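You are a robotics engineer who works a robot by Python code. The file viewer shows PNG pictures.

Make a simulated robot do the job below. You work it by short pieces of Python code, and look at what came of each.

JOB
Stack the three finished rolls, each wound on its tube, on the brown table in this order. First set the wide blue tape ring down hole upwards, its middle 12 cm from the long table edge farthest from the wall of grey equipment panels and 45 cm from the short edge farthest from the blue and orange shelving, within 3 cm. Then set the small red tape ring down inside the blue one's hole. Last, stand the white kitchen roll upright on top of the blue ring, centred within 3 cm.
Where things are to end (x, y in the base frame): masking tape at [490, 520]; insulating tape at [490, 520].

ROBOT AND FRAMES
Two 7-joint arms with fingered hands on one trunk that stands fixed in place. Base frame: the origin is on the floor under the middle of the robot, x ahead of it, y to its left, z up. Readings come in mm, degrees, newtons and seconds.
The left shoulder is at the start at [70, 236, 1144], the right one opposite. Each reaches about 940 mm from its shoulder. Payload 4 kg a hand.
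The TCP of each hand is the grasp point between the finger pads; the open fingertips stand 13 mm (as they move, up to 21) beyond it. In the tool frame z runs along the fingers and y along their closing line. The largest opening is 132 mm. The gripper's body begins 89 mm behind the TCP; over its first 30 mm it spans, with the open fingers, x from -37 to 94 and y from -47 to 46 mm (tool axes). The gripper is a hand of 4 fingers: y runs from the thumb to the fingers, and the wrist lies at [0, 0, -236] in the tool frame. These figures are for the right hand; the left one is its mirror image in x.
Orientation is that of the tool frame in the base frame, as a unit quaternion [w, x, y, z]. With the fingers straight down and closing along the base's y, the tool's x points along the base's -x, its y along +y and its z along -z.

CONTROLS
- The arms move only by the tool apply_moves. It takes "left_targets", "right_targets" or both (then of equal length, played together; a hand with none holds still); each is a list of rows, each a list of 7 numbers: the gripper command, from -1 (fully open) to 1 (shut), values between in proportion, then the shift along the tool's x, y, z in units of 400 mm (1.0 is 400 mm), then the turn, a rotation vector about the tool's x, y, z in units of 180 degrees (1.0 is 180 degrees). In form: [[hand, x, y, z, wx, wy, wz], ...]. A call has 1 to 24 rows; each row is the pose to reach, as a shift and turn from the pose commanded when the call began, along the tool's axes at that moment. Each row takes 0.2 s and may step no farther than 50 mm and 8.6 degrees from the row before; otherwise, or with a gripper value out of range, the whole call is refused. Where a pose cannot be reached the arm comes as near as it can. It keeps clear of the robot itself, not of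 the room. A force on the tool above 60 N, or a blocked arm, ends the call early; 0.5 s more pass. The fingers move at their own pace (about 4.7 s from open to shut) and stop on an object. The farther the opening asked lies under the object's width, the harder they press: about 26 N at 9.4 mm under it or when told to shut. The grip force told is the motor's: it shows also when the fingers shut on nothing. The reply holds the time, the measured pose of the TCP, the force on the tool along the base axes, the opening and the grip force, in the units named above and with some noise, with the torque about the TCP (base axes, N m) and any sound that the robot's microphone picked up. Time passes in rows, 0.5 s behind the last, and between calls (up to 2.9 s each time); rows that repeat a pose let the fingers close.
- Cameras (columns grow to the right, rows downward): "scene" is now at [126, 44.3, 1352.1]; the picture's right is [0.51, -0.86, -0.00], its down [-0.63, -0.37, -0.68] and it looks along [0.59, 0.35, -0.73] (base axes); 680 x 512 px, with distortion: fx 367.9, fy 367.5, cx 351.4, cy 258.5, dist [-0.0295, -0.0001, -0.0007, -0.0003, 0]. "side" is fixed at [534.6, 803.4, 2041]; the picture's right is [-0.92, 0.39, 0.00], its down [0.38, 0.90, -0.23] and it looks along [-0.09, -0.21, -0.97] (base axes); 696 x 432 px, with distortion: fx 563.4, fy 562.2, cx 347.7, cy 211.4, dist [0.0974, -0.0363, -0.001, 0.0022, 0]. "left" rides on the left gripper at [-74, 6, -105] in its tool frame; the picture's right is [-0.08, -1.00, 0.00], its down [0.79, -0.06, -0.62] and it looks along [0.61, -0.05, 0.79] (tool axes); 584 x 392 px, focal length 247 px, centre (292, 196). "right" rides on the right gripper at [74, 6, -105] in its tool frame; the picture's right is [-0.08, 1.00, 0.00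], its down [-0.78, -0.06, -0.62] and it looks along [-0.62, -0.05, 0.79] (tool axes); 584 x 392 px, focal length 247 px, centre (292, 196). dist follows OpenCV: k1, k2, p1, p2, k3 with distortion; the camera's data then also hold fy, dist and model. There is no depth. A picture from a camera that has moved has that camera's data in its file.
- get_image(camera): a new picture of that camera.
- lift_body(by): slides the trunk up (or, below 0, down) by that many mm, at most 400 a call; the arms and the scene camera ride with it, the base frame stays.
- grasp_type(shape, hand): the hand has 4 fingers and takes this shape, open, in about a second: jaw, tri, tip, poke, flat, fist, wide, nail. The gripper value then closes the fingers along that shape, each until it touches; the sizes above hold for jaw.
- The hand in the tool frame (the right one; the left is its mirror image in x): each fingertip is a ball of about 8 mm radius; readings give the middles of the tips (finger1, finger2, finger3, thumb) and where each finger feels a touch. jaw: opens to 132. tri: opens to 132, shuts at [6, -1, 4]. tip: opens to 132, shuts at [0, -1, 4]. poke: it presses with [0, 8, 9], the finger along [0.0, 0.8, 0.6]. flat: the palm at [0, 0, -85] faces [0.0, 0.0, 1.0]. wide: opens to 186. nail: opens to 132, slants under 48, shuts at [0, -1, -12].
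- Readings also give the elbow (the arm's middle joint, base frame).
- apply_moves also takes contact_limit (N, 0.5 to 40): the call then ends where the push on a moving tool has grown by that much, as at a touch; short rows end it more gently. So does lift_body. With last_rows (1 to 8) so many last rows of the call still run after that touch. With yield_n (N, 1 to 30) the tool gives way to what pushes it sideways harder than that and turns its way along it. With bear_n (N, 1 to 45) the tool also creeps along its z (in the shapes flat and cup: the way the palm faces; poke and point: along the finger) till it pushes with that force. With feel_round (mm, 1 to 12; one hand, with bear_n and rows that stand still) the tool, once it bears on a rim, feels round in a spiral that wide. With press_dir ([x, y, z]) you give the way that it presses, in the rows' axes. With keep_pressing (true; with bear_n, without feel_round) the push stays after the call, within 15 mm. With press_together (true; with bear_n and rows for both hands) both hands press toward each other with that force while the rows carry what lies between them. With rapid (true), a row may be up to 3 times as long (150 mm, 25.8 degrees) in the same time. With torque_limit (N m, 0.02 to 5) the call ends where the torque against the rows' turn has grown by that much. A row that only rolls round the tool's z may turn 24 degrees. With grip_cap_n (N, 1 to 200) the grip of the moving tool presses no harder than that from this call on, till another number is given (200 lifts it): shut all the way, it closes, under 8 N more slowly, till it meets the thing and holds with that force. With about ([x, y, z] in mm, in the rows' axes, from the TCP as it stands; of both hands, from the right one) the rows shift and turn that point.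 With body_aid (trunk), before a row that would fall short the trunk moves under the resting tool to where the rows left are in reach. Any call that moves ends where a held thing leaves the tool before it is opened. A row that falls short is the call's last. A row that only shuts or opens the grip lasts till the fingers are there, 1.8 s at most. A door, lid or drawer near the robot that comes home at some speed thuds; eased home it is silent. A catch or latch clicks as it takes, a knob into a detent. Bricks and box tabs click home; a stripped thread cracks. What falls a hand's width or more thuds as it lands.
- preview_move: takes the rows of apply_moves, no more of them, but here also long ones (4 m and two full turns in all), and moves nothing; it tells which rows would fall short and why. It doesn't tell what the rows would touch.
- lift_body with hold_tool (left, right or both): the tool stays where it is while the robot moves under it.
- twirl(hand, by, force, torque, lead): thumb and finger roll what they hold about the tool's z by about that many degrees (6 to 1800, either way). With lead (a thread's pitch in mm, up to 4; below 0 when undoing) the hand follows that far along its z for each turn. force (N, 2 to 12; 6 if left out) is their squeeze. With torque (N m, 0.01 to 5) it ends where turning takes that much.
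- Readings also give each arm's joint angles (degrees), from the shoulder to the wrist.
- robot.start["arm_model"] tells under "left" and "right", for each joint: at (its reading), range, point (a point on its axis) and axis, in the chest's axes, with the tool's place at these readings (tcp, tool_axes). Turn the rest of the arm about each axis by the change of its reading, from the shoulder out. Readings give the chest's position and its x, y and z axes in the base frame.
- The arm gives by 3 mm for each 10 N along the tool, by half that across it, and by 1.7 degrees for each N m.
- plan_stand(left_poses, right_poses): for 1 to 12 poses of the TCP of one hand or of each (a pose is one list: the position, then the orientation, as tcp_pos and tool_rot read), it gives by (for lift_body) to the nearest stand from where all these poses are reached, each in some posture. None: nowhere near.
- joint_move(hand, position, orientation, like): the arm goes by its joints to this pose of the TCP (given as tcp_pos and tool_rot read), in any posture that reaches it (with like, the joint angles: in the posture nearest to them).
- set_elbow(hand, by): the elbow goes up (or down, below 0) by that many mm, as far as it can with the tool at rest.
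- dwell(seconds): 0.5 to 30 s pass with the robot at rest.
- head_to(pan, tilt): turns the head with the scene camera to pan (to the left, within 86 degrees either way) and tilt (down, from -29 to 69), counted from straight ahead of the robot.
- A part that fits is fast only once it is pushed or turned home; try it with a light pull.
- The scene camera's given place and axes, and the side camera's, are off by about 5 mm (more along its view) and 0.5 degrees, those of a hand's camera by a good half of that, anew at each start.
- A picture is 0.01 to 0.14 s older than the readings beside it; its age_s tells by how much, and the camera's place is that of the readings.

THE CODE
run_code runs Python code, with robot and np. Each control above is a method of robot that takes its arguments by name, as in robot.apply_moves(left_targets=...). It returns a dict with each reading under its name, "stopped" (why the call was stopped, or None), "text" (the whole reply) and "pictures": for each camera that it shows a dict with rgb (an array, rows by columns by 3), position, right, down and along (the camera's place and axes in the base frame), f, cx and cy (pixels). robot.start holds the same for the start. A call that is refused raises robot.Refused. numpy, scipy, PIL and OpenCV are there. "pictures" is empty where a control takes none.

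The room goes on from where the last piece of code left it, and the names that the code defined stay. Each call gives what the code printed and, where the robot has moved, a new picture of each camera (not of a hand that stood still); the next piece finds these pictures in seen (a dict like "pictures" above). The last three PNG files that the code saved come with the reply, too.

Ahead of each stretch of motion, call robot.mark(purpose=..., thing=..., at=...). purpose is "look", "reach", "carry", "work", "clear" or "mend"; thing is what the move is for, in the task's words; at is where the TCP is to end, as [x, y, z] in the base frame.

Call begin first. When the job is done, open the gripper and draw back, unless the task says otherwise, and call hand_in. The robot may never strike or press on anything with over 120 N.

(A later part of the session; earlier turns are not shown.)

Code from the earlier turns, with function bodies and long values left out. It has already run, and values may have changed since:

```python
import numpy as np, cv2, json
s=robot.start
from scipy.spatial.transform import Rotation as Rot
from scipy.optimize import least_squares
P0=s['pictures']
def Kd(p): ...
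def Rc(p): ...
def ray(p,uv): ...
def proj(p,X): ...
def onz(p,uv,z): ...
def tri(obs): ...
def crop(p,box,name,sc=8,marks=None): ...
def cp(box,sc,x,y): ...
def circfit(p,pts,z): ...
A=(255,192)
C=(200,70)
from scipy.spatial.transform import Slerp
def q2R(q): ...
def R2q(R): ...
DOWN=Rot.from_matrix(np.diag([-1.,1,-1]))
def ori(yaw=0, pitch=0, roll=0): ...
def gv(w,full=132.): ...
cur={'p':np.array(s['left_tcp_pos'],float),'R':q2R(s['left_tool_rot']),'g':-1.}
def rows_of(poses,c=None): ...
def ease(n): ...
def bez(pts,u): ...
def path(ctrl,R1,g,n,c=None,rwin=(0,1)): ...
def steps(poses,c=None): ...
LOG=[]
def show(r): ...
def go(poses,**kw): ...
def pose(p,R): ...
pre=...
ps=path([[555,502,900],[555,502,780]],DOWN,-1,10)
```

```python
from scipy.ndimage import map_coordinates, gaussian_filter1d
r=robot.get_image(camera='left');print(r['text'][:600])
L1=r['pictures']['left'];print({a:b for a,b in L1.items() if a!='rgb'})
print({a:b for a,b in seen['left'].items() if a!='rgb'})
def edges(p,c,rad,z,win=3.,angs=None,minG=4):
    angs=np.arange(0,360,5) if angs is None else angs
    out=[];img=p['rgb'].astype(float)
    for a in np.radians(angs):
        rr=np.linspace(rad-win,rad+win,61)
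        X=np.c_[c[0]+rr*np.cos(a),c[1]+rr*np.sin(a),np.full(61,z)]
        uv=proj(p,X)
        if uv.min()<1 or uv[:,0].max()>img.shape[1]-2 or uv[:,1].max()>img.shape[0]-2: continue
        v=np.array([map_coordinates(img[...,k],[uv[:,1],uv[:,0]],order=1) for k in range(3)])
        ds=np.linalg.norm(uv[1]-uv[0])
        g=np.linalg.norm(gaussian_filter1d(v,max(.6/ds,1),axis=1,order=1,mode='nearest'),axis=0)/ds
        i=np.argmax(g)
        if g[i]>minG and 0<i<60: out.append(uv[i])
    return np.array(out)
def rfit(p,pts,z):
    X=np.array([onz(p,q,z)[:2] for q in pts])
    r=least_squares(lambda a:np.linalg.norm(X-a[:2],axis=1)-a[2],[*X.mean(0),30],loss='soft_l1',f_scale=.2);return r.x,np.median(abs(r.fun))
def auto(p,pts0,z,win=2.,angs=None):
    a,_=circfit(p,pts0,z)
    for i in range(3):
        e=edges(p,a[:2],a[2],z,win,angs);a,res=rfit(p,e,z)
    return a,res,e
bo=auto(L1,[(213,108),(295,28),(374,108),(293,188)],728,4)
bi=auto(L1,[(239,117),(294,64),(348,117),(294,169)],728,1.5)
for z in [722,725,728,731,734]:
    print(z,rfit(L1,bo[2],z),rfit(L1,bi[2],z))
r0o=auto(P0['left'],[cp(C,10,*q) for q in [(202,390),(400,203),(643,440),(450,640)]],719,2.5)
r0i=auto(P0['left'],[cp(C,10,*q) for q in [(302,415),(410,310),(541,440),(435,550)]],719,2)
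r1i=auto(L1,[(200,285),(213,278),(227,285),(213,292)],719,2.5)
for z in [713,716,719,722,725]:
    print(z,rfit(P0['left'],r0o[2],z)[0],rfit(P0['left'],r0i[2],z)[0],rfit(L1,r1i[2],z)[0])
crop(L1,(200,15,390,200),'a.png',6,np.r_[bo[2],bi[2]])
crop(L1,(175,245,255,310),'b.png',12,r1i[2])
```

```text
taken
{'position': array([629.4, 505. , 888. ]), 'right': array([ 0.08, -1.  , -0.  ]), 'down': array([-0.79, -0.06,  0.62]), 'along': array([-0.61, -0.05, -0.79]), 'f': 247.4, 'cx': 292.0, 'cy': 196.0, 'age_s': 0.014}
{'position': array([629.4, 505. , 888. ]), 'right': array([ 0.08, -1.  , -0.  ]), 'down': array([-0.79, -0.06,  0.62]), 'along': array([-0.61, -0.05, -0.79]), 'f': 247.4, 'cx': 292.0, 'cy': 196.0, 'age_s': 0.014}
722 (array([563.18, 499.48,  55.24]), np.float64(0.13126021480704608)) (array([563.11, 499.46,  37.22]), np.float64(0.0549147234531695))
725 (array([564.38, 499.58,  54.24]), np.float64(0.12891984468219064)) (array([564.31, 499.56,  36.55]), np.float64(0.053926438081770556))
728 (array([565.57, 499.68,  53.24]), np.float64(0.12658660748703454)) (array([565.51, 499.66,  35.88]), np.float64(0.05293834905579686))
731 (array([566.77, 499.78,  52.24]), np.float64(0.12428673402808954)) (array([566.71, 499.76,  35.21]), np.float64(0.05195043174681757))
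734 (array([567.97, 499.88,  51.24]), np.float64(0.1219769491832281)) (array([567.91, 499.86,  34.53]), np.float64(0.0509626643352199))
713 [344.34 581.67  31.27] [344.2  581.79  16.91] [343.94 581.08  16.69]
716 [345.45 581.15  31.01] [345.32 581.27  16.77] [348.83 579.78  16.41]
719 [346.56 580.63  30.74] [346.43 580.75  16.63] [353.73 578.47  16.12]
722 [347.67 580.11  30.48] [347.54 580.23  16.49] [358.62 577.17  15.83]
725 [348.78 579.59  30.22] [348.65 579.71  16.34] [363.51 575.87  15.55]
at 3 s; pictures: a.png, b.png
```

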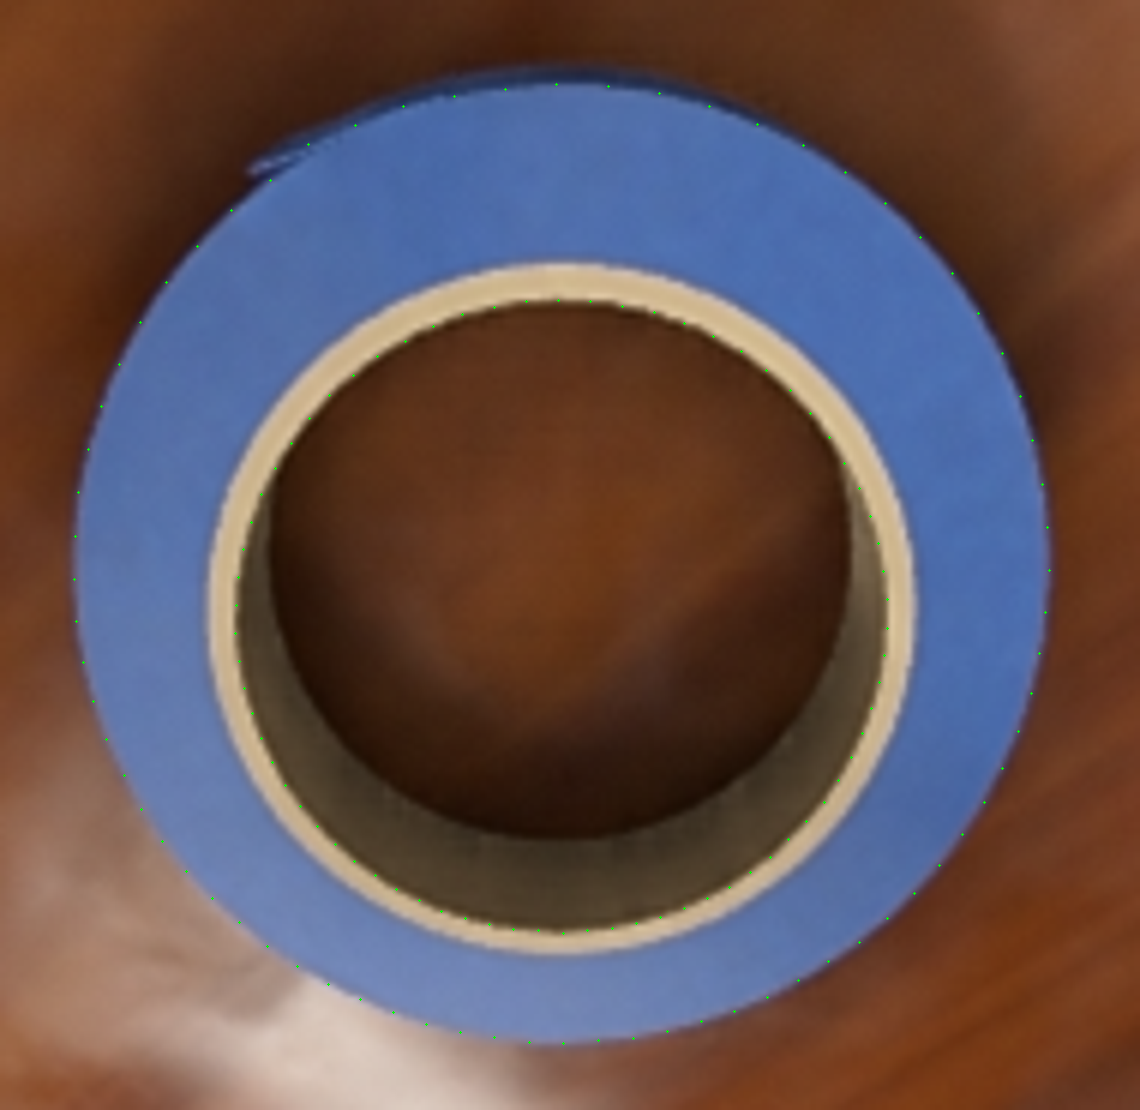

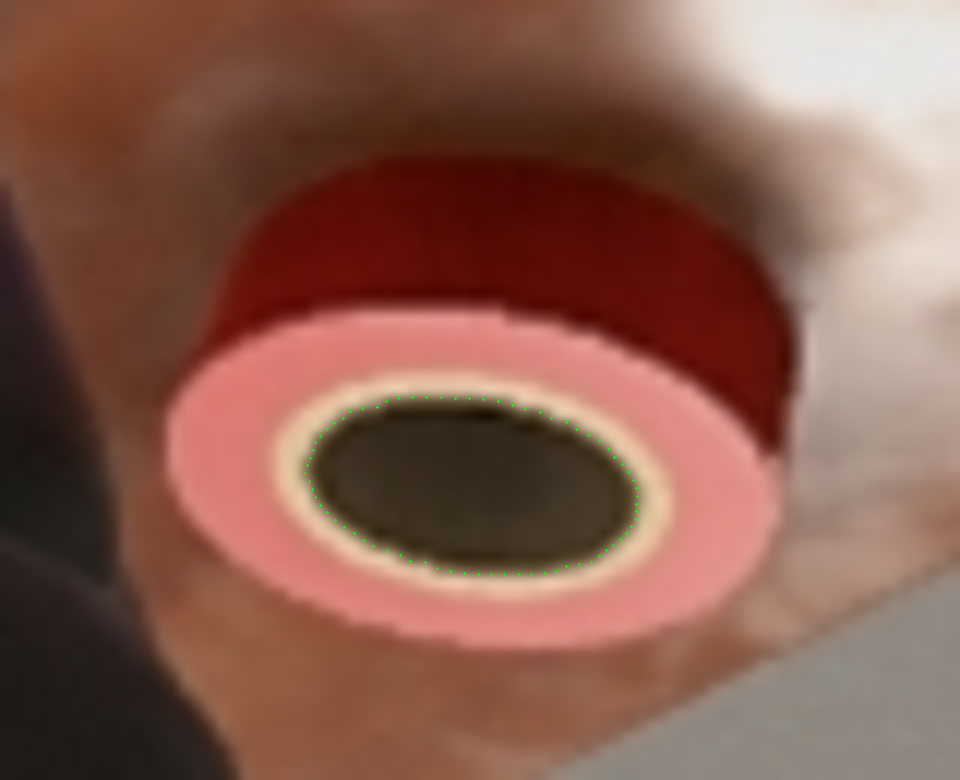

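```python
rl=LOG[-1]
def tips_base(r): return np.array(r['left_tcp_pos'])+q2R(r['left_tool_rot']).apply(np.array(r['left_fingertips']))
def sph(p,c,rad):
    v=c-p['position'];d=np.linalg.norm(v);v/=d
    a=np.cross(v,[0,0,1.]);a/=np.linalg.norm(a);b=np.cross(v,a);t=np.radians(np.arange(0,360,8))
    k=rad*d/np.sqrt(d*d-rad*rad)
    return proj(p,c+k*(np.outer(np.cos(t),a)+np.outer(np.sin(t),b)))
for rr,p in [(s,P0['left']),(rl,L1)]:
    Rt=q2R(rr['left_tool_rot']);print(Rt.inv().apply(p['position']-rr['left_tcp_pos']),np.round(Rt.inv().apply(Rc(p)),4).tolist())
T=tips_base(s)
mk=np.vstack([sph(P0['left'],t,rad) for t,rad in zip(T,[8.2,8.2,8.2,9.4])])
pb=dict(P0['left']);pb['rgb']=(255*(P0['left']['rgb']/255.)**.55).astype(np.uint8)
crop(pb,(85,100,195,230),'a.png',8,mk);crop(pb,(385,155,475,235),'b.png',10,mk)
for z in [690,692,694,696,698]:
    print(z,np.linalg.norm(onz(L1,cp((200,15),6,560,838),z)[:2]-rfit(L1,bi[2],718.5)[0][:2]), onz(L1,cp((175,245),12,490,155),z),onz(L1,cp((175,245),12,465,307),713.3))
print(rfit(L1,bi[2],718.5),rfit(L1,bo[2],718.5))
mk=np.vstack([sph(seen['side'],t,rad) for t,rad in zip(tips_base(rl),[8.2,8.2,8.2,9.4])])
crop(seen['side'],(255,195,335,270),'c.png',10,mk)
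```

```text
[ -74.19    4.89 -106.86] [[-0.0796, -0.9968, 0.0002], [0.7852, -0.0628, -0.6161], [0.6141, -0.0489, 0.7877]]
[ -73.3    5.3 -105.8] [[-0.0775, -0.997, 0.002], [0.7854, -0.0623, -0.6158], [0.6141, -0.0462, 0.7879]]
690 39.19367618587391 [369.4  582.19 690.  ] [376.15 578.18 713.3 ]
692 38.11173573839175 [372.03 581.41 692.  ] [376.15 578.18 713.3 ]
694 37.02979587163355 [374.65 580.63 694.  ] [376.15 578.18 713.3 ]
696 35.9478566380343 [377.28 579.85 696.  ] [376.15 578.18 713.3 ]
698 34.8659180965376 [379.91 579.07 698.  ] [376.15 578.18 713.3 ]
(array([561.72, 499.35,  38.01]), np.float64(0.0560680005323988)) (array([561.78, 499.37,  56.4 ]), np.float64(0.1339907107841789))
at 3 s; pictures: a.png, b.png, c.png
```

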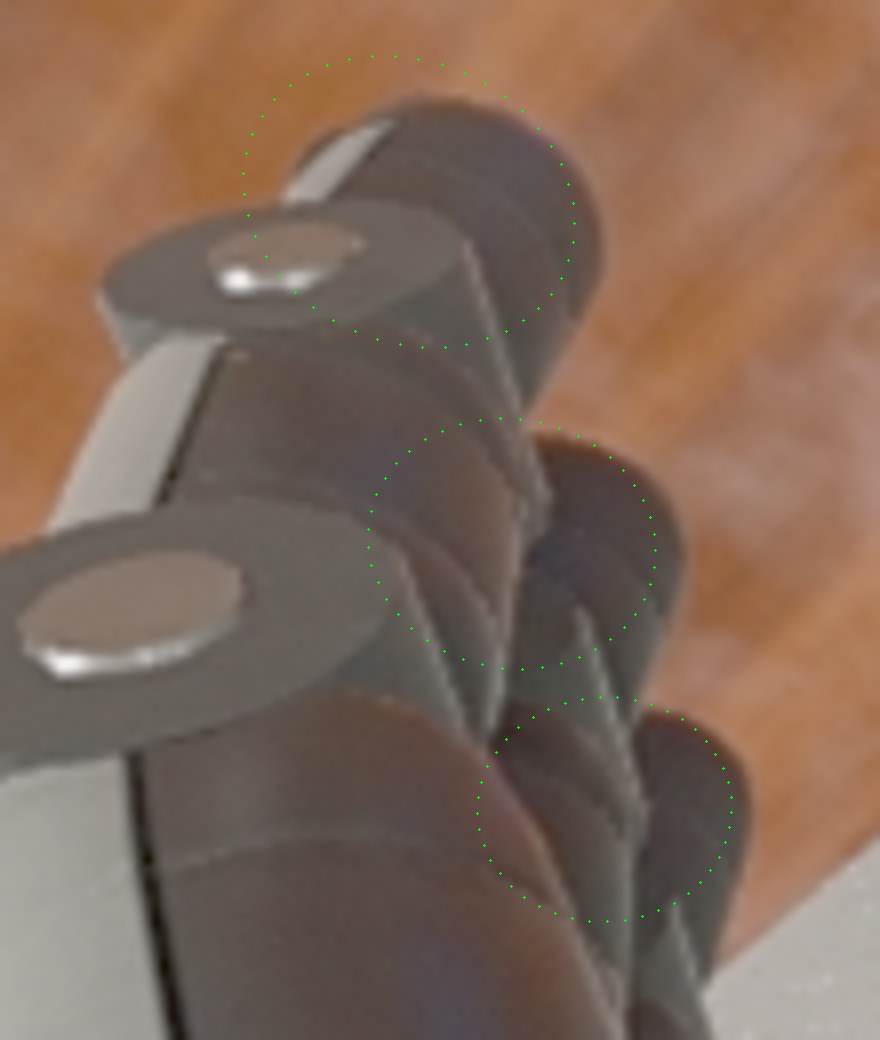

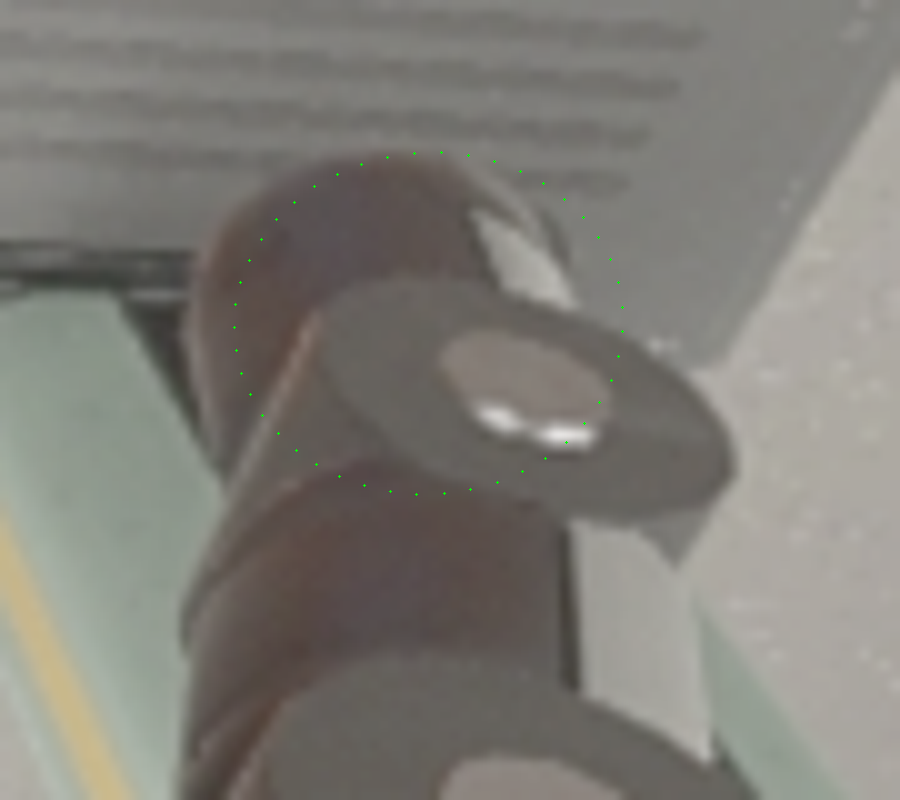

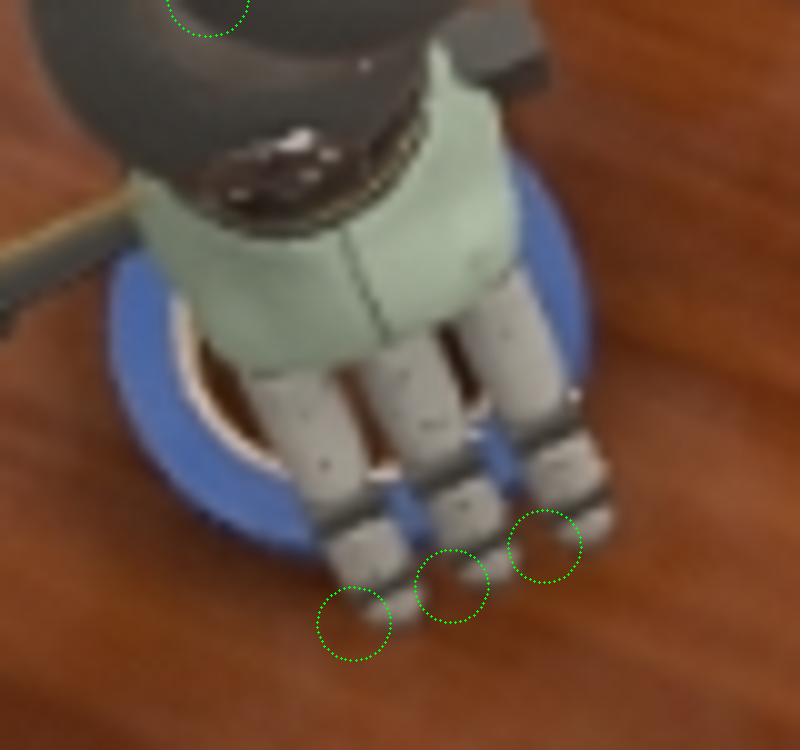

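```python
sil=[[cp((85,100),8,*q) for q in [(440,97),(500,108),(560,150),(595,205),(603,245)]],
     [cp((85,100),8,*q) for q in [(570,437),(620,455),(665,500),(686,560)]],
     [cp((85,100),8,*q) for q in [(665,711),(710,727),(740,765),(752,810)]],
     [cp((385,155),10,*q) for q in [(400,152),(300,168),(230,215),(195,270),(186,320)]]]
Rct=np.array([[-0.0786,-0.9969,0.001],[0.7853,-0.0625,-0.616],[0.6141,-0.0475,0.7878]]);u_,_,v_=np.linalg.svd(Rct);Rct=u_@v_
pct=np.array([-74,5.6,-105.4])
tipsN=np.array([[-23,73.9,5.1],[0,73.9,5.1],[23,73.9,5.1],[0,-75.5,3.8]])
def res(a):
    R=Rot.from_rotvec(np.radians(a[3:6])).apply(Rct)
    p=dict(position=pct+a[:3],right=R[0],down=R[1],along=R[2],f=247.4,cx=291.5,cy=195.5)
    o=[]
    for k in range(4):
        rad=(8.2+a[6]) if k<3 else (9.2+a[7])
        for q in sil[k]:
            c,v=ray(p,q);d=tipsN[k]-c;o.append((np.linalg.norm(d-v*(d@v))-rad)/.3)
    return np.r_[o,a[:3]/3,a[3:6]/.3,a[6:8]/.4]
f=least_squares(res,np.zeros(8));print(f.x,np.round(f.fun,1));print(np.sqrt(np.diag(np.linalg.inv(f.jac.T@f.jac))))
```

```text
[-3.06 -1.07 -4.78  0.12  0.05  0.22 -0.2   0.25] [-0.6  0.2  0.   0.1  0.1 -0.1 -0.1 -0.6  0.1 -0.1  0.8 -0.1 -0.2  0.4
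 -0.1 -0.   0.1  0.  -1.  -0.4 -1.6  0.4  0.2  0.7 -0.5  0.6]
[0.54 0.81 0.63 0.24 0.26 0.17 0.3  0.32]
at 3 s; pictures: none, as the robot has not moved
```

```python
cal=f.x.copy()
def fixL(p):
    Rb=Rc(p); Rt=Rb.T@Rct   # tool->base
    R=(Rt@Rot.from_rotvec(np.radians(cal[3:6])).apply(Rct).T).T
    q=dict(p);q.update(position=p['position']+Rt@cal[:3],right=R[0],down=R[1],along=R[2],cx=291.5,cy=195.5);return q
for z in [715,717,719,721]:
    print(z,rfit(fixL(P0['left']),r0o[2],z)[0],rfit(fixL(P0['left']),r0i[2],z)[0],rfit(fixL(L1),r1i[2],z)[0])
bc=rfit(fixL(L1),bo[2],724)[0];print(bc,rfit(fixL(L1),bi[2],724)[0])
cur['p']=np.array([555.7,499.6,782.3])
G=[bc[0],bc[1]+0.5,722]
robot.mark(purpose="reach",thing="wide blue tape ring",at=[float(v) for v in G])
ps=path([[G[0],G[1],765],G],DOWN,-1,5);print(steps(ps))
r=go(ps)
Lb=r['pictures'].get('left')
if r['stopped'] is None and np.linalg.norm(r['left_force'])<3:
    r=go([(cur['p'],DOWN,gv(98))],grip_cap_n=15)
```

```text
715 [345.66 580.13  31.57] [345.52 580.25  17.08] [341.4  581.46  17.02]
717 [346.4  579.79  31.4 ] [346.27 579.91  16.98] [344.68 580.59  16.83]
719 [347.15 579.45  31.22] [347.01 579.57  16.89] [347.95 579.71  16.64]
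721 [347.89 579.11  31.05] [347.76 579.23  16.79] [351.23 578.84  16.45]
[564.57 497.78  56.3 ] [564.53 497.78  37.94]
[19.  0.]
t: 4.4
left_tcp_pos: [564.2, 499.5, 721.9]
left_tool_rot: [0.0, -0.001, 1.0, 0.0]
left_force: [0.1, 0.9, 0.5]
left_ft_torque: [0.0, -0.01, 0.01]
left_opening: 131.5
left_gripper_force: 0.0
left_shape: jaw
left_fingertips: [[-23.2, 74.1, 5.1], [0.3, 74.7, 5.3], [23.1, 74.4, 5.6], [-0.2, -75.6, 3.8]]
left_joint angles: [96.1, 3.7, 123.4, 70.5, 59.4, 16.3, -76.9]
left_elbow: [414.4, 282.9, 1162.6]
left joints allow a turn about the tool's z of: [110.0, -260.0]
trunk travel left (down, up): [-623.0, 317.0]
chest position: [4.3, 0.4, 1144.4]
chest axes: [[1.0, 0.0, -0.0043], [0.0, 1.0, -0.0017], [0.0043, 0.0017, 1.0]]
head pan, tilt: [30.8, 46.6]
t: 6.1
left_tcp_pos: [564.3, 499.8, 721.4]
left_tool_rot: [0.0, 0.0, 1.0, 0.0]
left_force: [-0.3, 0.1, -0.5]
left_mean force: [-0.09, -0.09, -0.13]
left_ft_torque: [-0.02, 0.01, 0.01]
left_opening: 101.3
left_gripper_force: 12.7
left_shape: jaw
left_fingertips: [[-23.3, 56.6, 6.1], [-0.2, 60.2, 4.9], [22.6, 53.8, 6.6], [-1.0, -61.5, 4.5]]
left_touch: [[-21.4, 50.9, 6.0], [0.9, 53.5, 5.1], [21.0, 48.9, 6.3], [-0.7, -55.7, 0.9]]
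left_joint angles: [96.0, 3.7, 123.4, 70.4, 59.4, 16.3, -76.9]
left_elbow: [414.4, 282.9, 1162.6]
left joints allow a turn about the tool's z of: [110.0, -260.0]
trunk travel left (down, up): [-623.0, 317.0]
chest position: [4.2, 0.4, 1144.4]
chest axes: [[1.0, 0.0, -0.0043], [0.0, 1.0, -0.0017], [0.0043, 0.0017, 1.0]]
head pan, tilt: [30.8, 46.6]
at 6 s; pictures: scene, left, side
```

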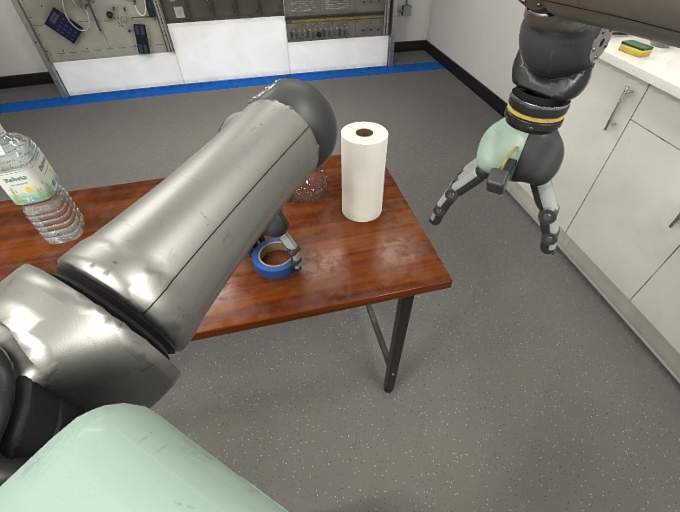

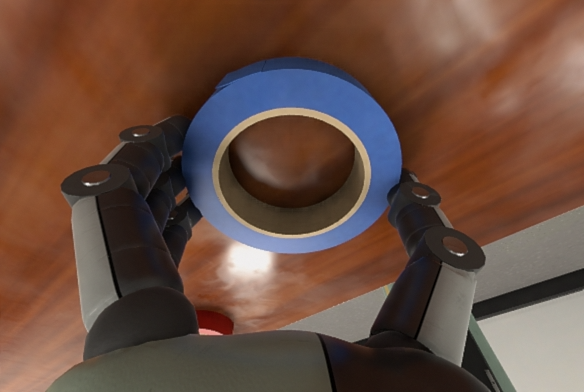

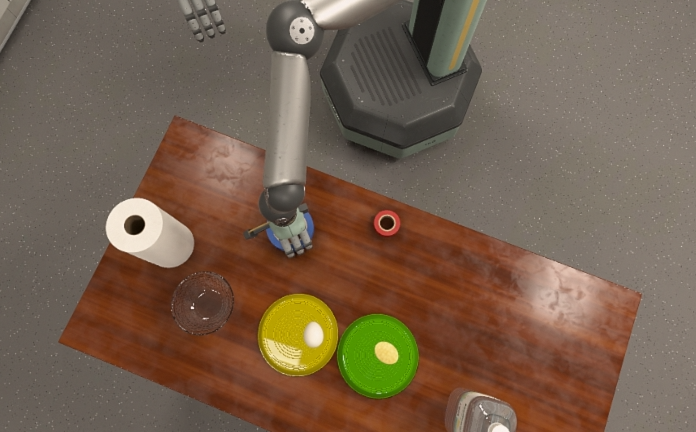

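```python
L2=fixL(seen['left']);print(L2['position'],fixL(L1)['position'], None if Lb is None else fixL(Lb)['position'])
b2o=auto(L2,[(183,160),(292,69),(401,160),(292,253)],724,2.5)
b2i=auto(L2,[(218,173),(291,115),(364,173),(291,234)],724,1.2)
for z in [720,722,724,726,728,730]:
    print(z,rfit(L2,b2o[2],z)[0],rfit(L2,b2i[2],z)[0],rfit(fixL(L1),bo[2],z)[0],rfit(fixL(L1),bi[2],z)[0])
crop(L2,(160,45,430,270),'a.png',4,np.r_[b2o[2],b2i[2]])
```

```text
[640.97 504.44 832.07] [632.46 503.92 892.78] None
720 [560.34 498.16  59.22] [560.3  498.24  40.  ] [562.96 497.64  57.63] [562.92 497.64  38.84]
722 [561.78 498.27  58.16] [561.74 498.35  39.28] [563.77 497.71  56.97] [563.72 497.71  38.39]
724 [563.22 498.39  57.1 ] [563.18 498.46  38.57] [564.57 497.78  56.3 ] [564.53 497.78  37.94]
726 [564.66 498.5   56.05] [564.62 498.57  37.86] [565.38 497.85  55.63] [565.33 497.85  37.49]
728 [566.1  498.61  54.99] [566.06 498.68  37.14] [566.18 497.93  54.96] [566.14 497.93  37.04]
730 [567.54 498.72  53.93] [567.5  498.79  36.43] [566.99 498.    54.3 ] [566.94 498.    36.59]
at 6 s; pictures: a.png
```

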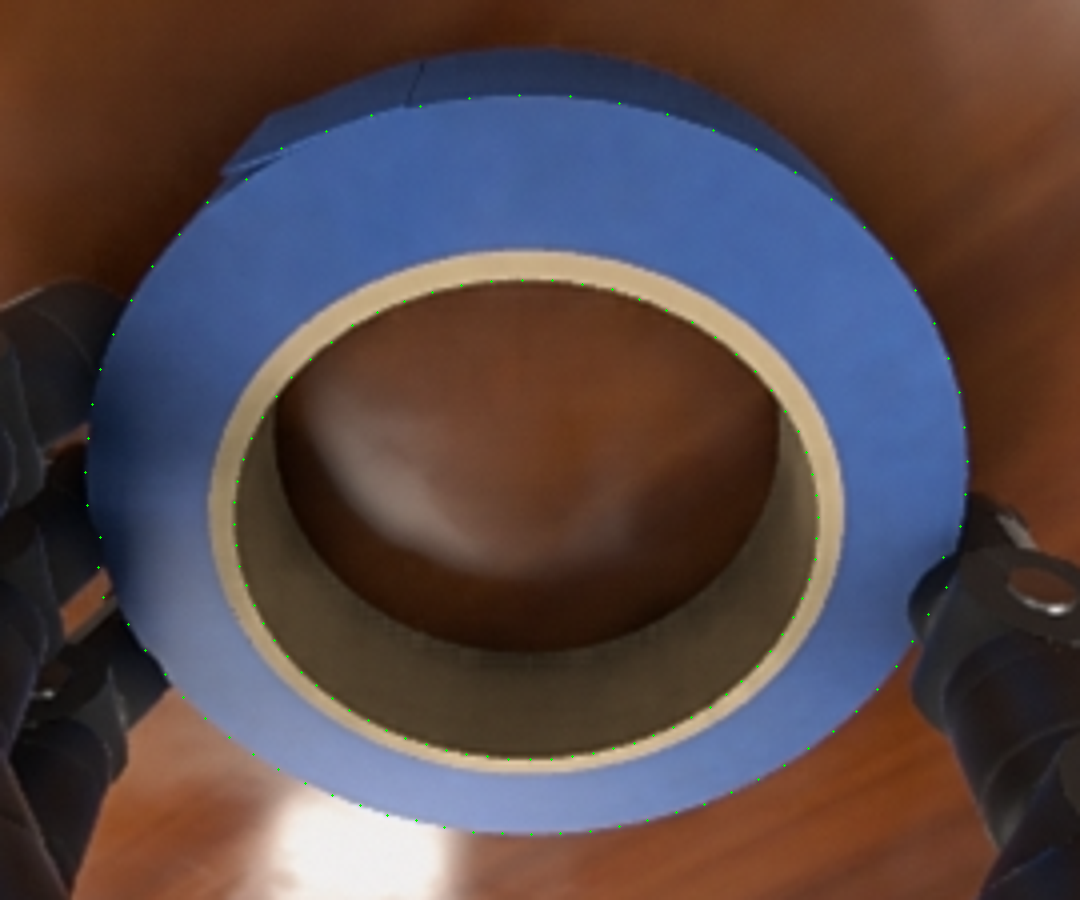

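```python
cur['p']=np.array([564.3,499.6,721.7])
T=[488,521,721.2]
robot.mark(purpose="carry",thing="wide blue tape ring",at=T)
ps=path([[564.3,499.6,755],[526,510,755],[488,521,755],T],DOWN,cur['g'],9);print(steps(ps))
r=go(ps)
```

```text
[19.2  0. ]
t: 8.4
left_tcp_pos: [488.2, 520.8, 722.2]
left_tool_rot: [0.0, 0.0, 1.0, 0.0]
left_force: [-0.2, -0.5, -0.6]
left_ft_torque: [-0.01, 0.01, 0.0]
left_opening: 101.4
left_gripper_force: 10.5
left_shape: jaw
left_fingertips: [[-23.9, 56.8, 6.2], [-0.2, 60.2, 4.9], [22.7, 55.1, 5.9], [0.4, -63.3, 3.7]]
left_touch: [[-21.7, 49.9, 6.5], [0.5, 54.0, 5.6], [20.8, 49.7, 5.1], [-1.1, -55.7, -1.2]]
left_joint angles: [96.9, 2.1, 119.4, 86.3, 60.7, 8.5, -88.8]
left_elbow: [414.0, 274.6, 1170.4]
left joints allow a turn about the tool's z of: [90.0, -280.0]
trunk travel left (down, up): [-623.0, 317.0]
chest position: [3.9, 1.9, 1143.4]
chest axes: [[1.0, 0.0, -0.0041], [0.0, 1.0, -0.0017], [0.0041, 0.0017, 1.0]]
head pan, tilt: [30.8, 46.6]
at 8 s; pictures: scene, left, side
```

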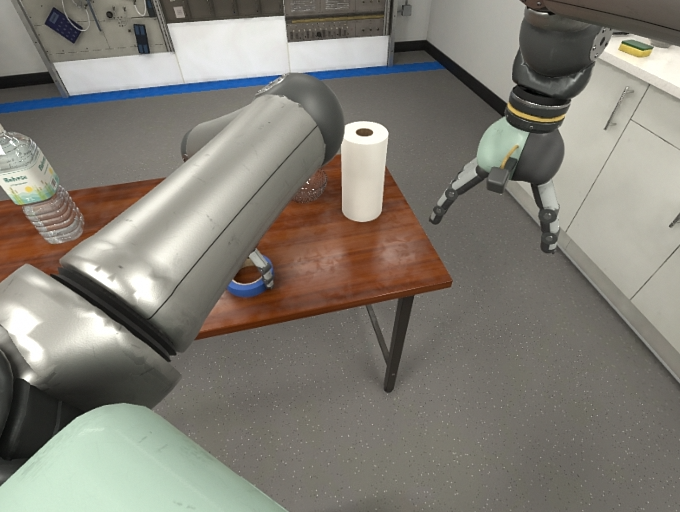

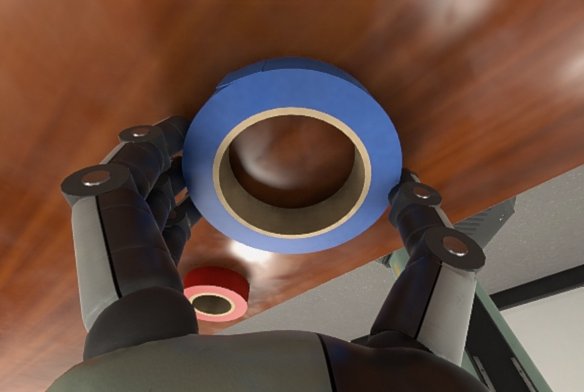

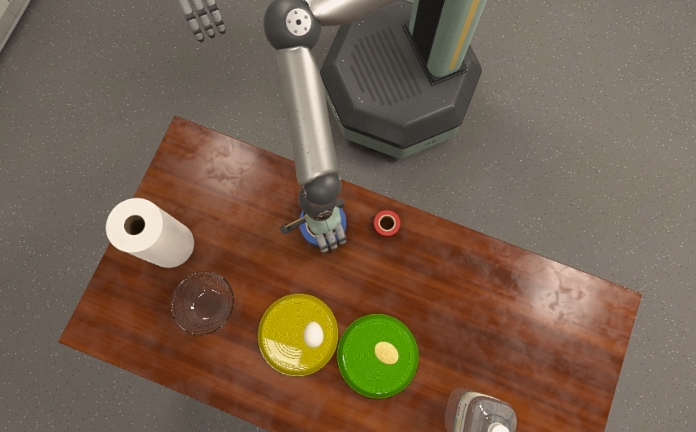

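```python
L3=fixL(seen['left'])
r3i=auto(L3,[(193,302),(211,295),(230,306),(212,313)],720,2.5,angs=np.r_[-180:60:5,130:180:5])
for z in [718,720,722,724]:
    print(z,rfit(fixL(P0['left']),r0i[2],z)[0],rfit(fixL(L1),r1i[2],z)[0],rfit(L3,r3i[2],z))
robot.mark(purpose="clear",thing="wide blue tape ring",at=[488,521,721])
r=go([(cur['p'],DOWN,gv(128))])
assert r['left_opening']>120
robot.mark(purpose="reach",thing="small red tape ring",at=[349,603,722])
p0=cur['p'].copy()
ctrl=[p0,p0+[0,0,70],[470,530,780],[349,603,790],[349,603,750]]
U=np.linspace(0,1,400);X=np.array([bez(ctrl,u) for u in U]);Ls=np.r_[0,np.cumsum(np.linalg.norm(np.diff(X,axis=0),axis=1))]
n=20;t=np.arange(1,n+1)/n;e=1-(1-t)**3*(1+3*t)
ps=[]
for k in e:
    p=bez(ctrl,np.interp(k*Ls[-1],Ls,U)); ps.append((p,DOWN,gv(26) if (p[2]>750 or k>.5) else gv(128)))
print(steps(ps),[np.round(p[0]).tolist() for p in ps[:8]])
r=go(ps)
```

```text
718 [346.64 579.74  16.93] [346.31 580.15  16.74] (array([346.44, 579.44,  16.96]), np.float64(0.08493394713453917))
720 [347.39 579.4   16.84] [349.59 579.28  16.54] (array([350.27, 578.47,  16.66]), np.float64(0.08337678264021342))
722 [348.13 579.06  16.74] [352.86 578.41  16.35] (array([354.11, 577.49,  16.36]), np.float64(0.08195712798354648))
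724 [348.88 578.72  16.65] [356.14 577.53  16.16] (array([357.95, 576.52,  16.06]), np.float64(0.08062261018820038))
t: 10.0
left_tcp_pos: [488.4, 521.2, 721.9]
left_tool_rot: [0.0, 0.0, 1.0, 0.0]
left_force: [-0.7, 0.7, 0.2]
left_mean force: [-0.03, 0.0, -0.48]
left_ft_torque: [-0.01, 0.0, -0.01]
left_opening: 128.5
left_gripper_force: 0.1
left_shape: jaw
left_fingertips: [[-23.6, 71.3, 5.6], [-0.1, 72.0, 5.4], [22.4, 72.0, 4.4], [-0.1, -73.5, 4.1]]
left_joint angles: [96.8, 2.1, 119.5, 86.2, 60.6, 8.5, -88.8]
left_elbow: [415.5, 275.2, 1169.4]
left joints allow a turn about the tool's z of: [90.0, -280.0]
trunk travel left (down, up): [-623.0, 317.0]
chest position: [3.9, 1.9, 1143.4]
chest axes: [[1.0, 0.0, -0.0041], [0.0, 1.0, -0.0016], [0.0041, 0.0016, 1.0]]
head pan, tilt: [30.8, 46.6]
[18.7  0. ] [[488.0, 521.0, 724.0], [488.0, 521.0, 732.0], [487.0, 522.0, 744.0], [483.0, 524.0, 759.0], [472.0, 530.0, 771.0], [458.0, 538.0, 777.0], [442.0, 548.0, 779.0], [426.0, 557.0, 780.0]]
t: 14.2
left_tcp_pos: [349.2, 602.7, 751.4]
left_tool_rot: [0.0, 0.0, 1.0, 0.0]
left_force: [-0.1, -0.1, 0.0]
left_ft_torque: [-0.03, 0.01, 0.02]
left_opening: 25.7
left_gripper_force: 0.1
left_shape: jaw
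left_fingertips: [[-23.2, 21.0, 5.8], [0.1, 21.2, 5.5], [21.9, 20.9, 5.3], [-0.3, -23.2, 3.7]]
left_joint angles: [98.2, 13.6, 110.9, 99.2, 66.2, 4.1, -112.2]
left_elbow: [401.9, 348.6, 1178.7]
left joints allow a turn about the tool's z of: [60.0, -320.0]
trunk travel left (down, up): [-623.0, 317.0]
chest position: [3.9, 2.1, 1141.6]
chest axes: [[1.0, 0.0, -0.0037], [0.0, 1.0, -0.002], [0.0037, 0.002, 1.0]]
head pan, tilt: [30.8, 46.6]
at 14 s; pictures: scene, left, side
```

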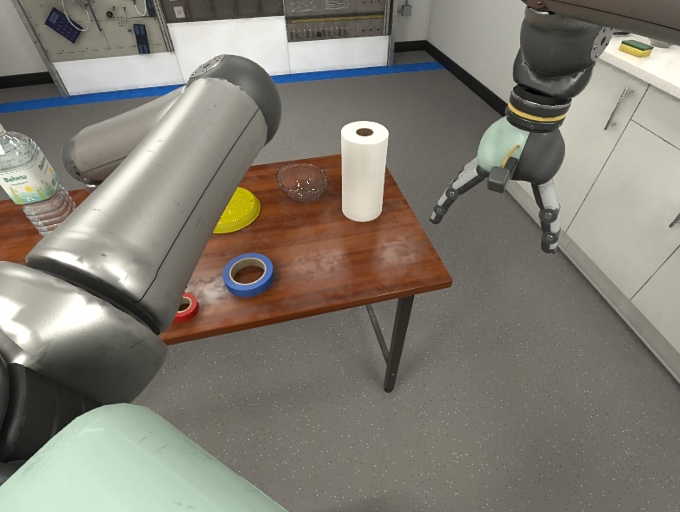

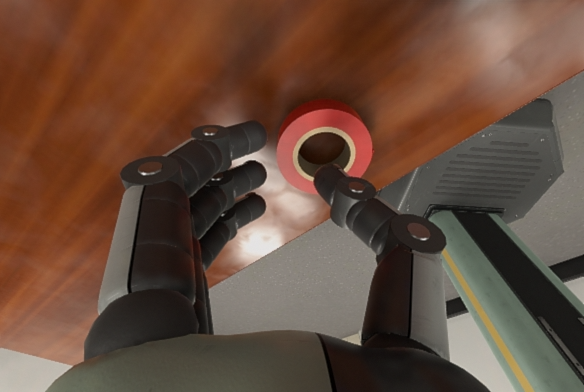

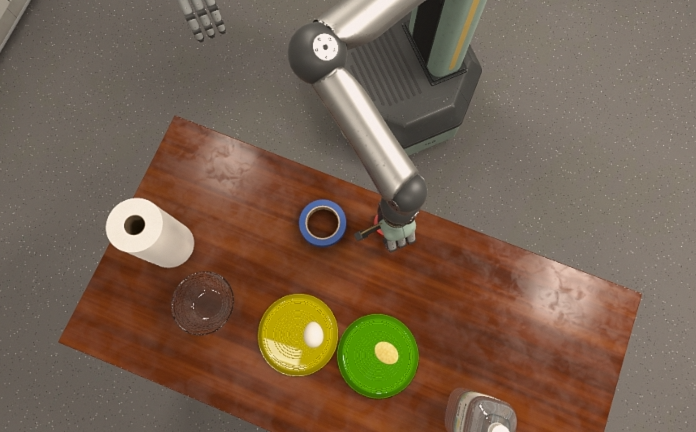

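```python
L4raw=seen['left'];L4=fixL(L4raw);print(L4raw['position'])
an=np.r_[-125:145:4]
r4i=auto(L4,[(298,157),(324,132),(350,152),(314,177)],719,1.5,angs=an)
r4o=auto(L4,[(278,152),(325,109),(372,148),(305,191)],719,2,angs=np.r_[-115:160:4])
for z in [716,718,720,722,724]:
    print(z,rfit(fixL(P0['left']),r0i[2],z)[0],rfit(fixL(P0['left']),r0o[2],z)[0],rfit(L4,r4i[2],z)[0],rfit(L4,r4o[2],z)[0])
pb=dict(L4);pb['rgb']=(255*(L4['rgb']/255.)**.7).astype(np.uint8)
T=tips_base(LOG[-1]);mk=np.vstack([sph(L4,t,rad) for t,rad in zip(T,[8.,8.,8.,9.4])])
crop(pb,(180,85,450,265),'a.png',5,np.r_[r4i[2],r4o[2],mk])
Rt_=Rot.from_rotvec(np.radians(cal[3:6])).apply(Rct)
LT=dict(position=pct+cal[:3],right=Rt_[0],down=Rt_[1],along=Rt_[2],f=247.4,cx=291.5,cy=195.5)
def onx(uv,x):
    o,v=ray(LT,uv);return o+v*(x-o[0])/v[0]
print('thumb dip',onx((357,187),-10),'pip',onx((419,232),-12),'finger dip',onx((209,130),-32),'pip',onx((149,167),-34))
print('open: thumb dip',onx((437.5,193),-10),'pip',onx((441.5,239),-12),'finger dip',onx((120,132),-32),'pip',onx((101,176),-34))
sb=auto(seen['side'],[(299,222),(323,199),(346,222),(323,246)],727,4);print(sb[0],auto(P0['side'],[cp(A,8,*q) for q in [(88,280),(280,90),(468,280),(280,465)]],727,4)[0])
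# heights
for z in [698,700,702,704,706]:
    print(z,np.linalg.norm(onz(L2,cp((160,45),4,527,651),z)[:2]-[566.06,498.68]),np.linalg.norm(onz(L2,cp((160,45),4,535,48),z)[:2]-[566.06,498.68]))
```

```text
[421.6 607.4 855.5]
716 [345.9  580.08  17.03] [346.03 579.96  31.49] [346.41 579.17  17.25] [346.52 579.17  31.3 ]
718 [346.64 579.74  16.93] [346.78 579.62  31.31] [347.5  579.54  17.01] [347.6  579.55  30.86]
720 [347.39 579.4   16.84] [347.52 579.28  31.13] [348.58 579.92  16.77] [348.69 579.92  30.43]
722 [348.13 579.06  16.74] [348.27 578.94  30.96] [349.67 580.29  16.53] [349.77 580.3   30.  ]
724 [348.88 578.72  16.65] [349.01 578.6   30.78] [350.75 580.67  16.29] [350.85 580.67  29.56]
thumb dip [-10.   -31.94 -14.79] pip [-12.   -49.   -44.79] finger dip [-32.    35.93 -11.  ] pip [-34.    45.06 -45.02]
open: thumb dip [-10.   -71.11 -15.72] pip [-12.   -56.32 -47.83] finger dip [-32.    68.38 -18.54] pip [-34.    55.69 -51.18]
[479.29 516.29  56.38] [555.55 495.23  56.4 ]
698 41.149073110949715 54.18007762537327
700 39.41442474092294 54.49240331388782
702 37.67977638075374 54.80474012707456
704 35.945128031869366 55.11708787581024
706 34.210479695986436 55.42944637522753
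at 14 s; pictures: a.png
```

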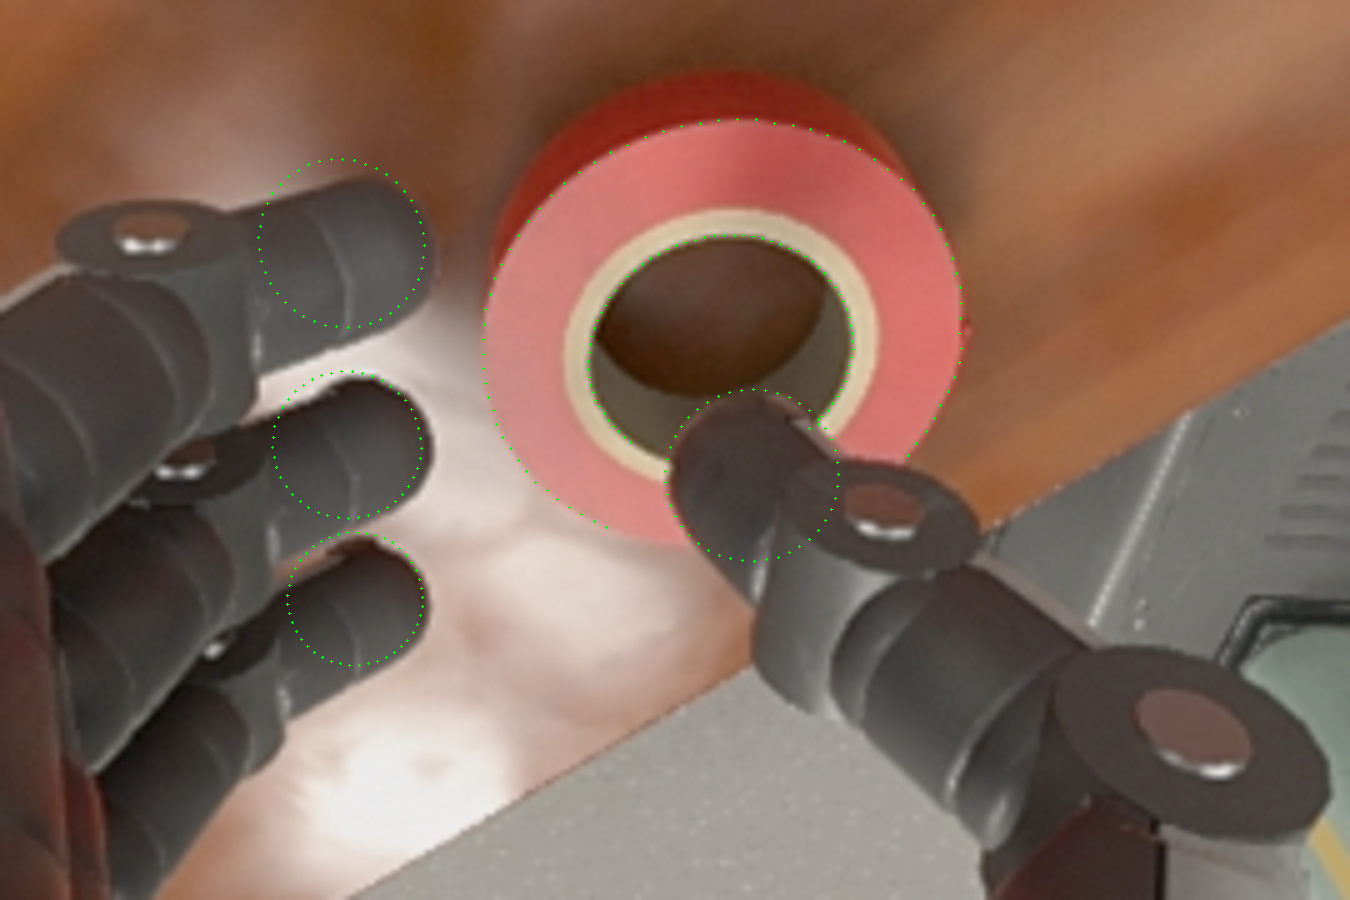

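```python
cur['p']=np.array([349.1,602.8,751.0])
G=[348.2,603.0,718.3]
robot.mark(purpose="reach",thing="small red tape ring",at=G)
r=go(path([G],DOWN,gv(26),4))
if r['stopped'] is None and np.linalg.norm(r['left_force'])<2.5 and not r.get('left_touch'):
    L5raw=robot.get_image(camera='left')['pictures']['left']
    r=go([(cur['p'],DOWN,1.0)],grip_cap_n=9)
```

```text
t: 15.3
left_tcp_pos: [346.5, 604.0, 717.6]
left_tool_rot: [0.0, 0.0, 1.0, 0.0]
left_force: [-0.2, -0.7, -0.7]
left_ft_torque: [-0.03, 0.0, 0.01]
left_opening: 25.9
left_gripper_force: 0.3
left_shape: jaw
left_fingertips: [[-23.2, 21.0, 5.8], [0.1, 21.2, 5.5], [21.9, 20.9, 5.3], [-0.3, -23.2, 3.7]]
left_joint angles: [94.5, 14.9, 114.3, 96.2, 64.3, 1.4, -110.5]
left_elbow: [398.1, 353.7, 1157.3]
left joints allow a turn about the tool's z of: [70.0, -310.0]
trunk travel left (down, up): [-623.0, 317.0]
chest position: [3.9, 2.3, 1141.6]
chest axes: [[1.0, 0.0, -0.0038], [0.0, 1.0, -0.0021], [0.0038, 0.0021, 1.0]]
head pan, tilt: [30.8, 46.6]
t: 17.2
left_tcp_pos: [346.3, 603.9, 717.9]
left_tool_rot: [0.0, 0.0, 1.0, 0.0]
left_force: [0.5, 0.4, 0.7]
left_mean force: [0.25, -0.09, 0.21]
left_ft_torque: [-0.01, -0.03, -0.02]
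left_opening: 6.2
left_gripper_force: 9.0
left_shape: jaw
left_fingertips: [[-23.7, 5.3, 4.5], [0.3, 12.4, 5.9], [22.6, 5.9, 4.3], [-0.2, -12.6, 3.0]]
left_touch: [[-19.7, -0.9, 3.9], [0.3, 6.1, 5.8], [19.8, 0.3, 3.9], [0.1, -6.2, 2.4]]
left_joint angles: [94.5, 14.8, 114.3, 96.3, 64.2, 1.4, -110.6]
left_elbow: [398.1, 352.9, 1155.1]
left joints allow a turn about the tool's z of: [70.0, -310.0]
trunk travel left (down, up): [-623.0, 317.0]
chest position: [3.9, 2.2, 1141.6]
chest axes: [[1.0, 0.0, -0.0037], [0.0, 1.0, -0.002], [0.0037, 0.002, 1.0]]
head pan, tilt: [30.8, 46.6]
at 17 s; pictures: scene, left, side
```

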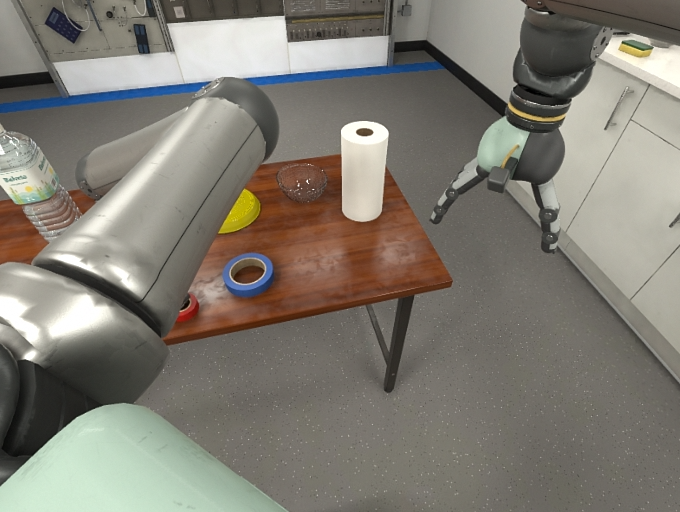

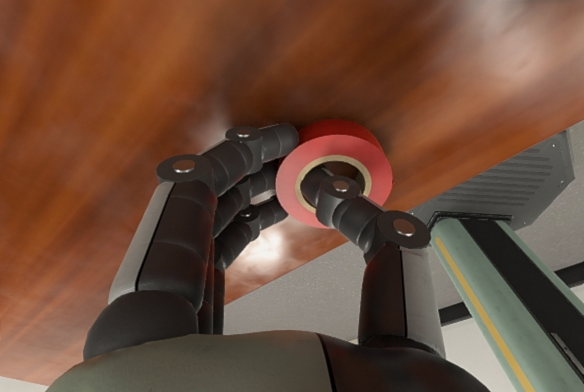

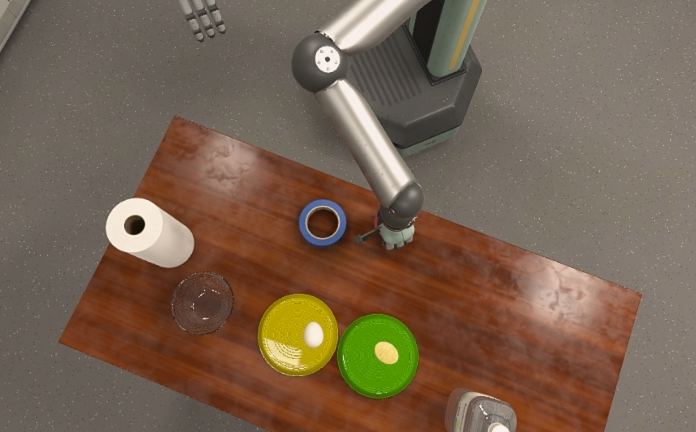

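```python
def toolcam(p): q=dict(LT);q['rgb']=p['rgb'];return q
def frame(a): return Rot.from_rotvec(np.radians([a[3],a[4],0]))
def edges3(p,a,rad,win,angs,minG=8):
    out=[];img=p['rgb'].astype(float);F=frame(a)
    for t in np.radians(angs):
        rr=np.linspace(rad-win,rad+win,61)
        uv=proj(p,a[:3]+F.apply(np.c_[rr*np.cos(t),rr*np.sin(t),0*rr]))
        v=np.array([map_coordinates(img[...,k],[uv[:,1],uv[:,0]],order=1) for k in range(3)])
        ds=np.linalg.norm(uv[1]-uv[0])
        g=np.linalg.norm(gaussian_filter1d(v,max(.6/ds,1),axis=1,order=1,mode='nearest'),axis=0)/ds;i=np.argmax(g)
        if g[i]>minG and 0<i<60: out.append(uv[i])
    return np.array(out)
def fit3(p,a0,circles,free_tilt=True,wins=(2.5,1.5,1.2)):
    a=np.array(a0,float);t0=a[3:5].copy()
    for w in wins:
        E=[edges3(p,a,rad,min(w,wm),an) for rad,an,wm in circles]
        V=[np.array([ray(p,q)[1] for q in e]) for e in E];o=np.array(p['position'])
        def rs(a):
            n=frame(a).apply([0,0,1.]);out=[]
            for v,(rad,_,_) in zip(V,circles):
                X=o+v*(((a[:3]-o)@n)/(v@n))[:,None];out.append(np.linalg.norm(X-a[:3],axis=1)-rad)
            return np.r_[np.concatenate(out),(a[3:5]-t0)*(0.001 if free_tilt else 100)]
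        ff=least_squares(rs,a,loss='soft_l1',f_scale=.1);a=ff.x
    return a,np.median(abs(ff.fun)),np.vstack(E)
RC=[(30.7,np.r_[20:310:4],3),(16.9,np.r_[110:290:4],1.3)]
a5=fit3(toolcam(L5raw),[-1.5,-24.3,-1.2,0,0],RC);print(a5[:2],fit3(toolcam(L5raw),[-1.5,-24.3,-1.2,0,0],RC,False)[:2])
a6=fit3(toolcam(seen['left']),[-1,-24,-1.2,0,0],RC);print(a6[:2],fit3(toolcam(seen['left']),[-1,-24,-1.2,0,0],RC,False)[:2])
crop(seen['left'],(215,100,435,260),'a.png',6,a6[2])
BC=[(56.1,np.r_[0:360:5],3),(37.9,np.r_[0:360:5],1.2)]
print(fit3(L3,[489,520,725.5,0,0],BC,False)[:2],L3['position'],fit3(L2,[564,498,725.5,0,0],BC,False)[:2])
```

```text
(array([ -0.23, -23.56,  -2.24,   0.07,  -0.1 ]), np.float64(0.06390147582763817)) (array([ -0.2 , -23.58,  -2.2 ,   0.  ,  -0.  ]), np.float64(0.05293887563354538))
(array([ -0.57, -23.17,  -3.68,   2.49,  -0.75]), np.float64(0.06994041902103731)) (array([ -0.54, -23.33,  -3.46,   0.  ,  -0.  ]), np.float64(0.20548361941519744))
(array([488.63, 518.29, 725.79,  -0.  ,  -0.  ]), np.float64(0.07217659180214753)) [564.87 524.02 831.87] (array([564.57, 498.54, 725.9 ,  -0.  ,  -0.  ]), np.float64(0.08082288544992622))
at 17 s; pictures: a.png
```

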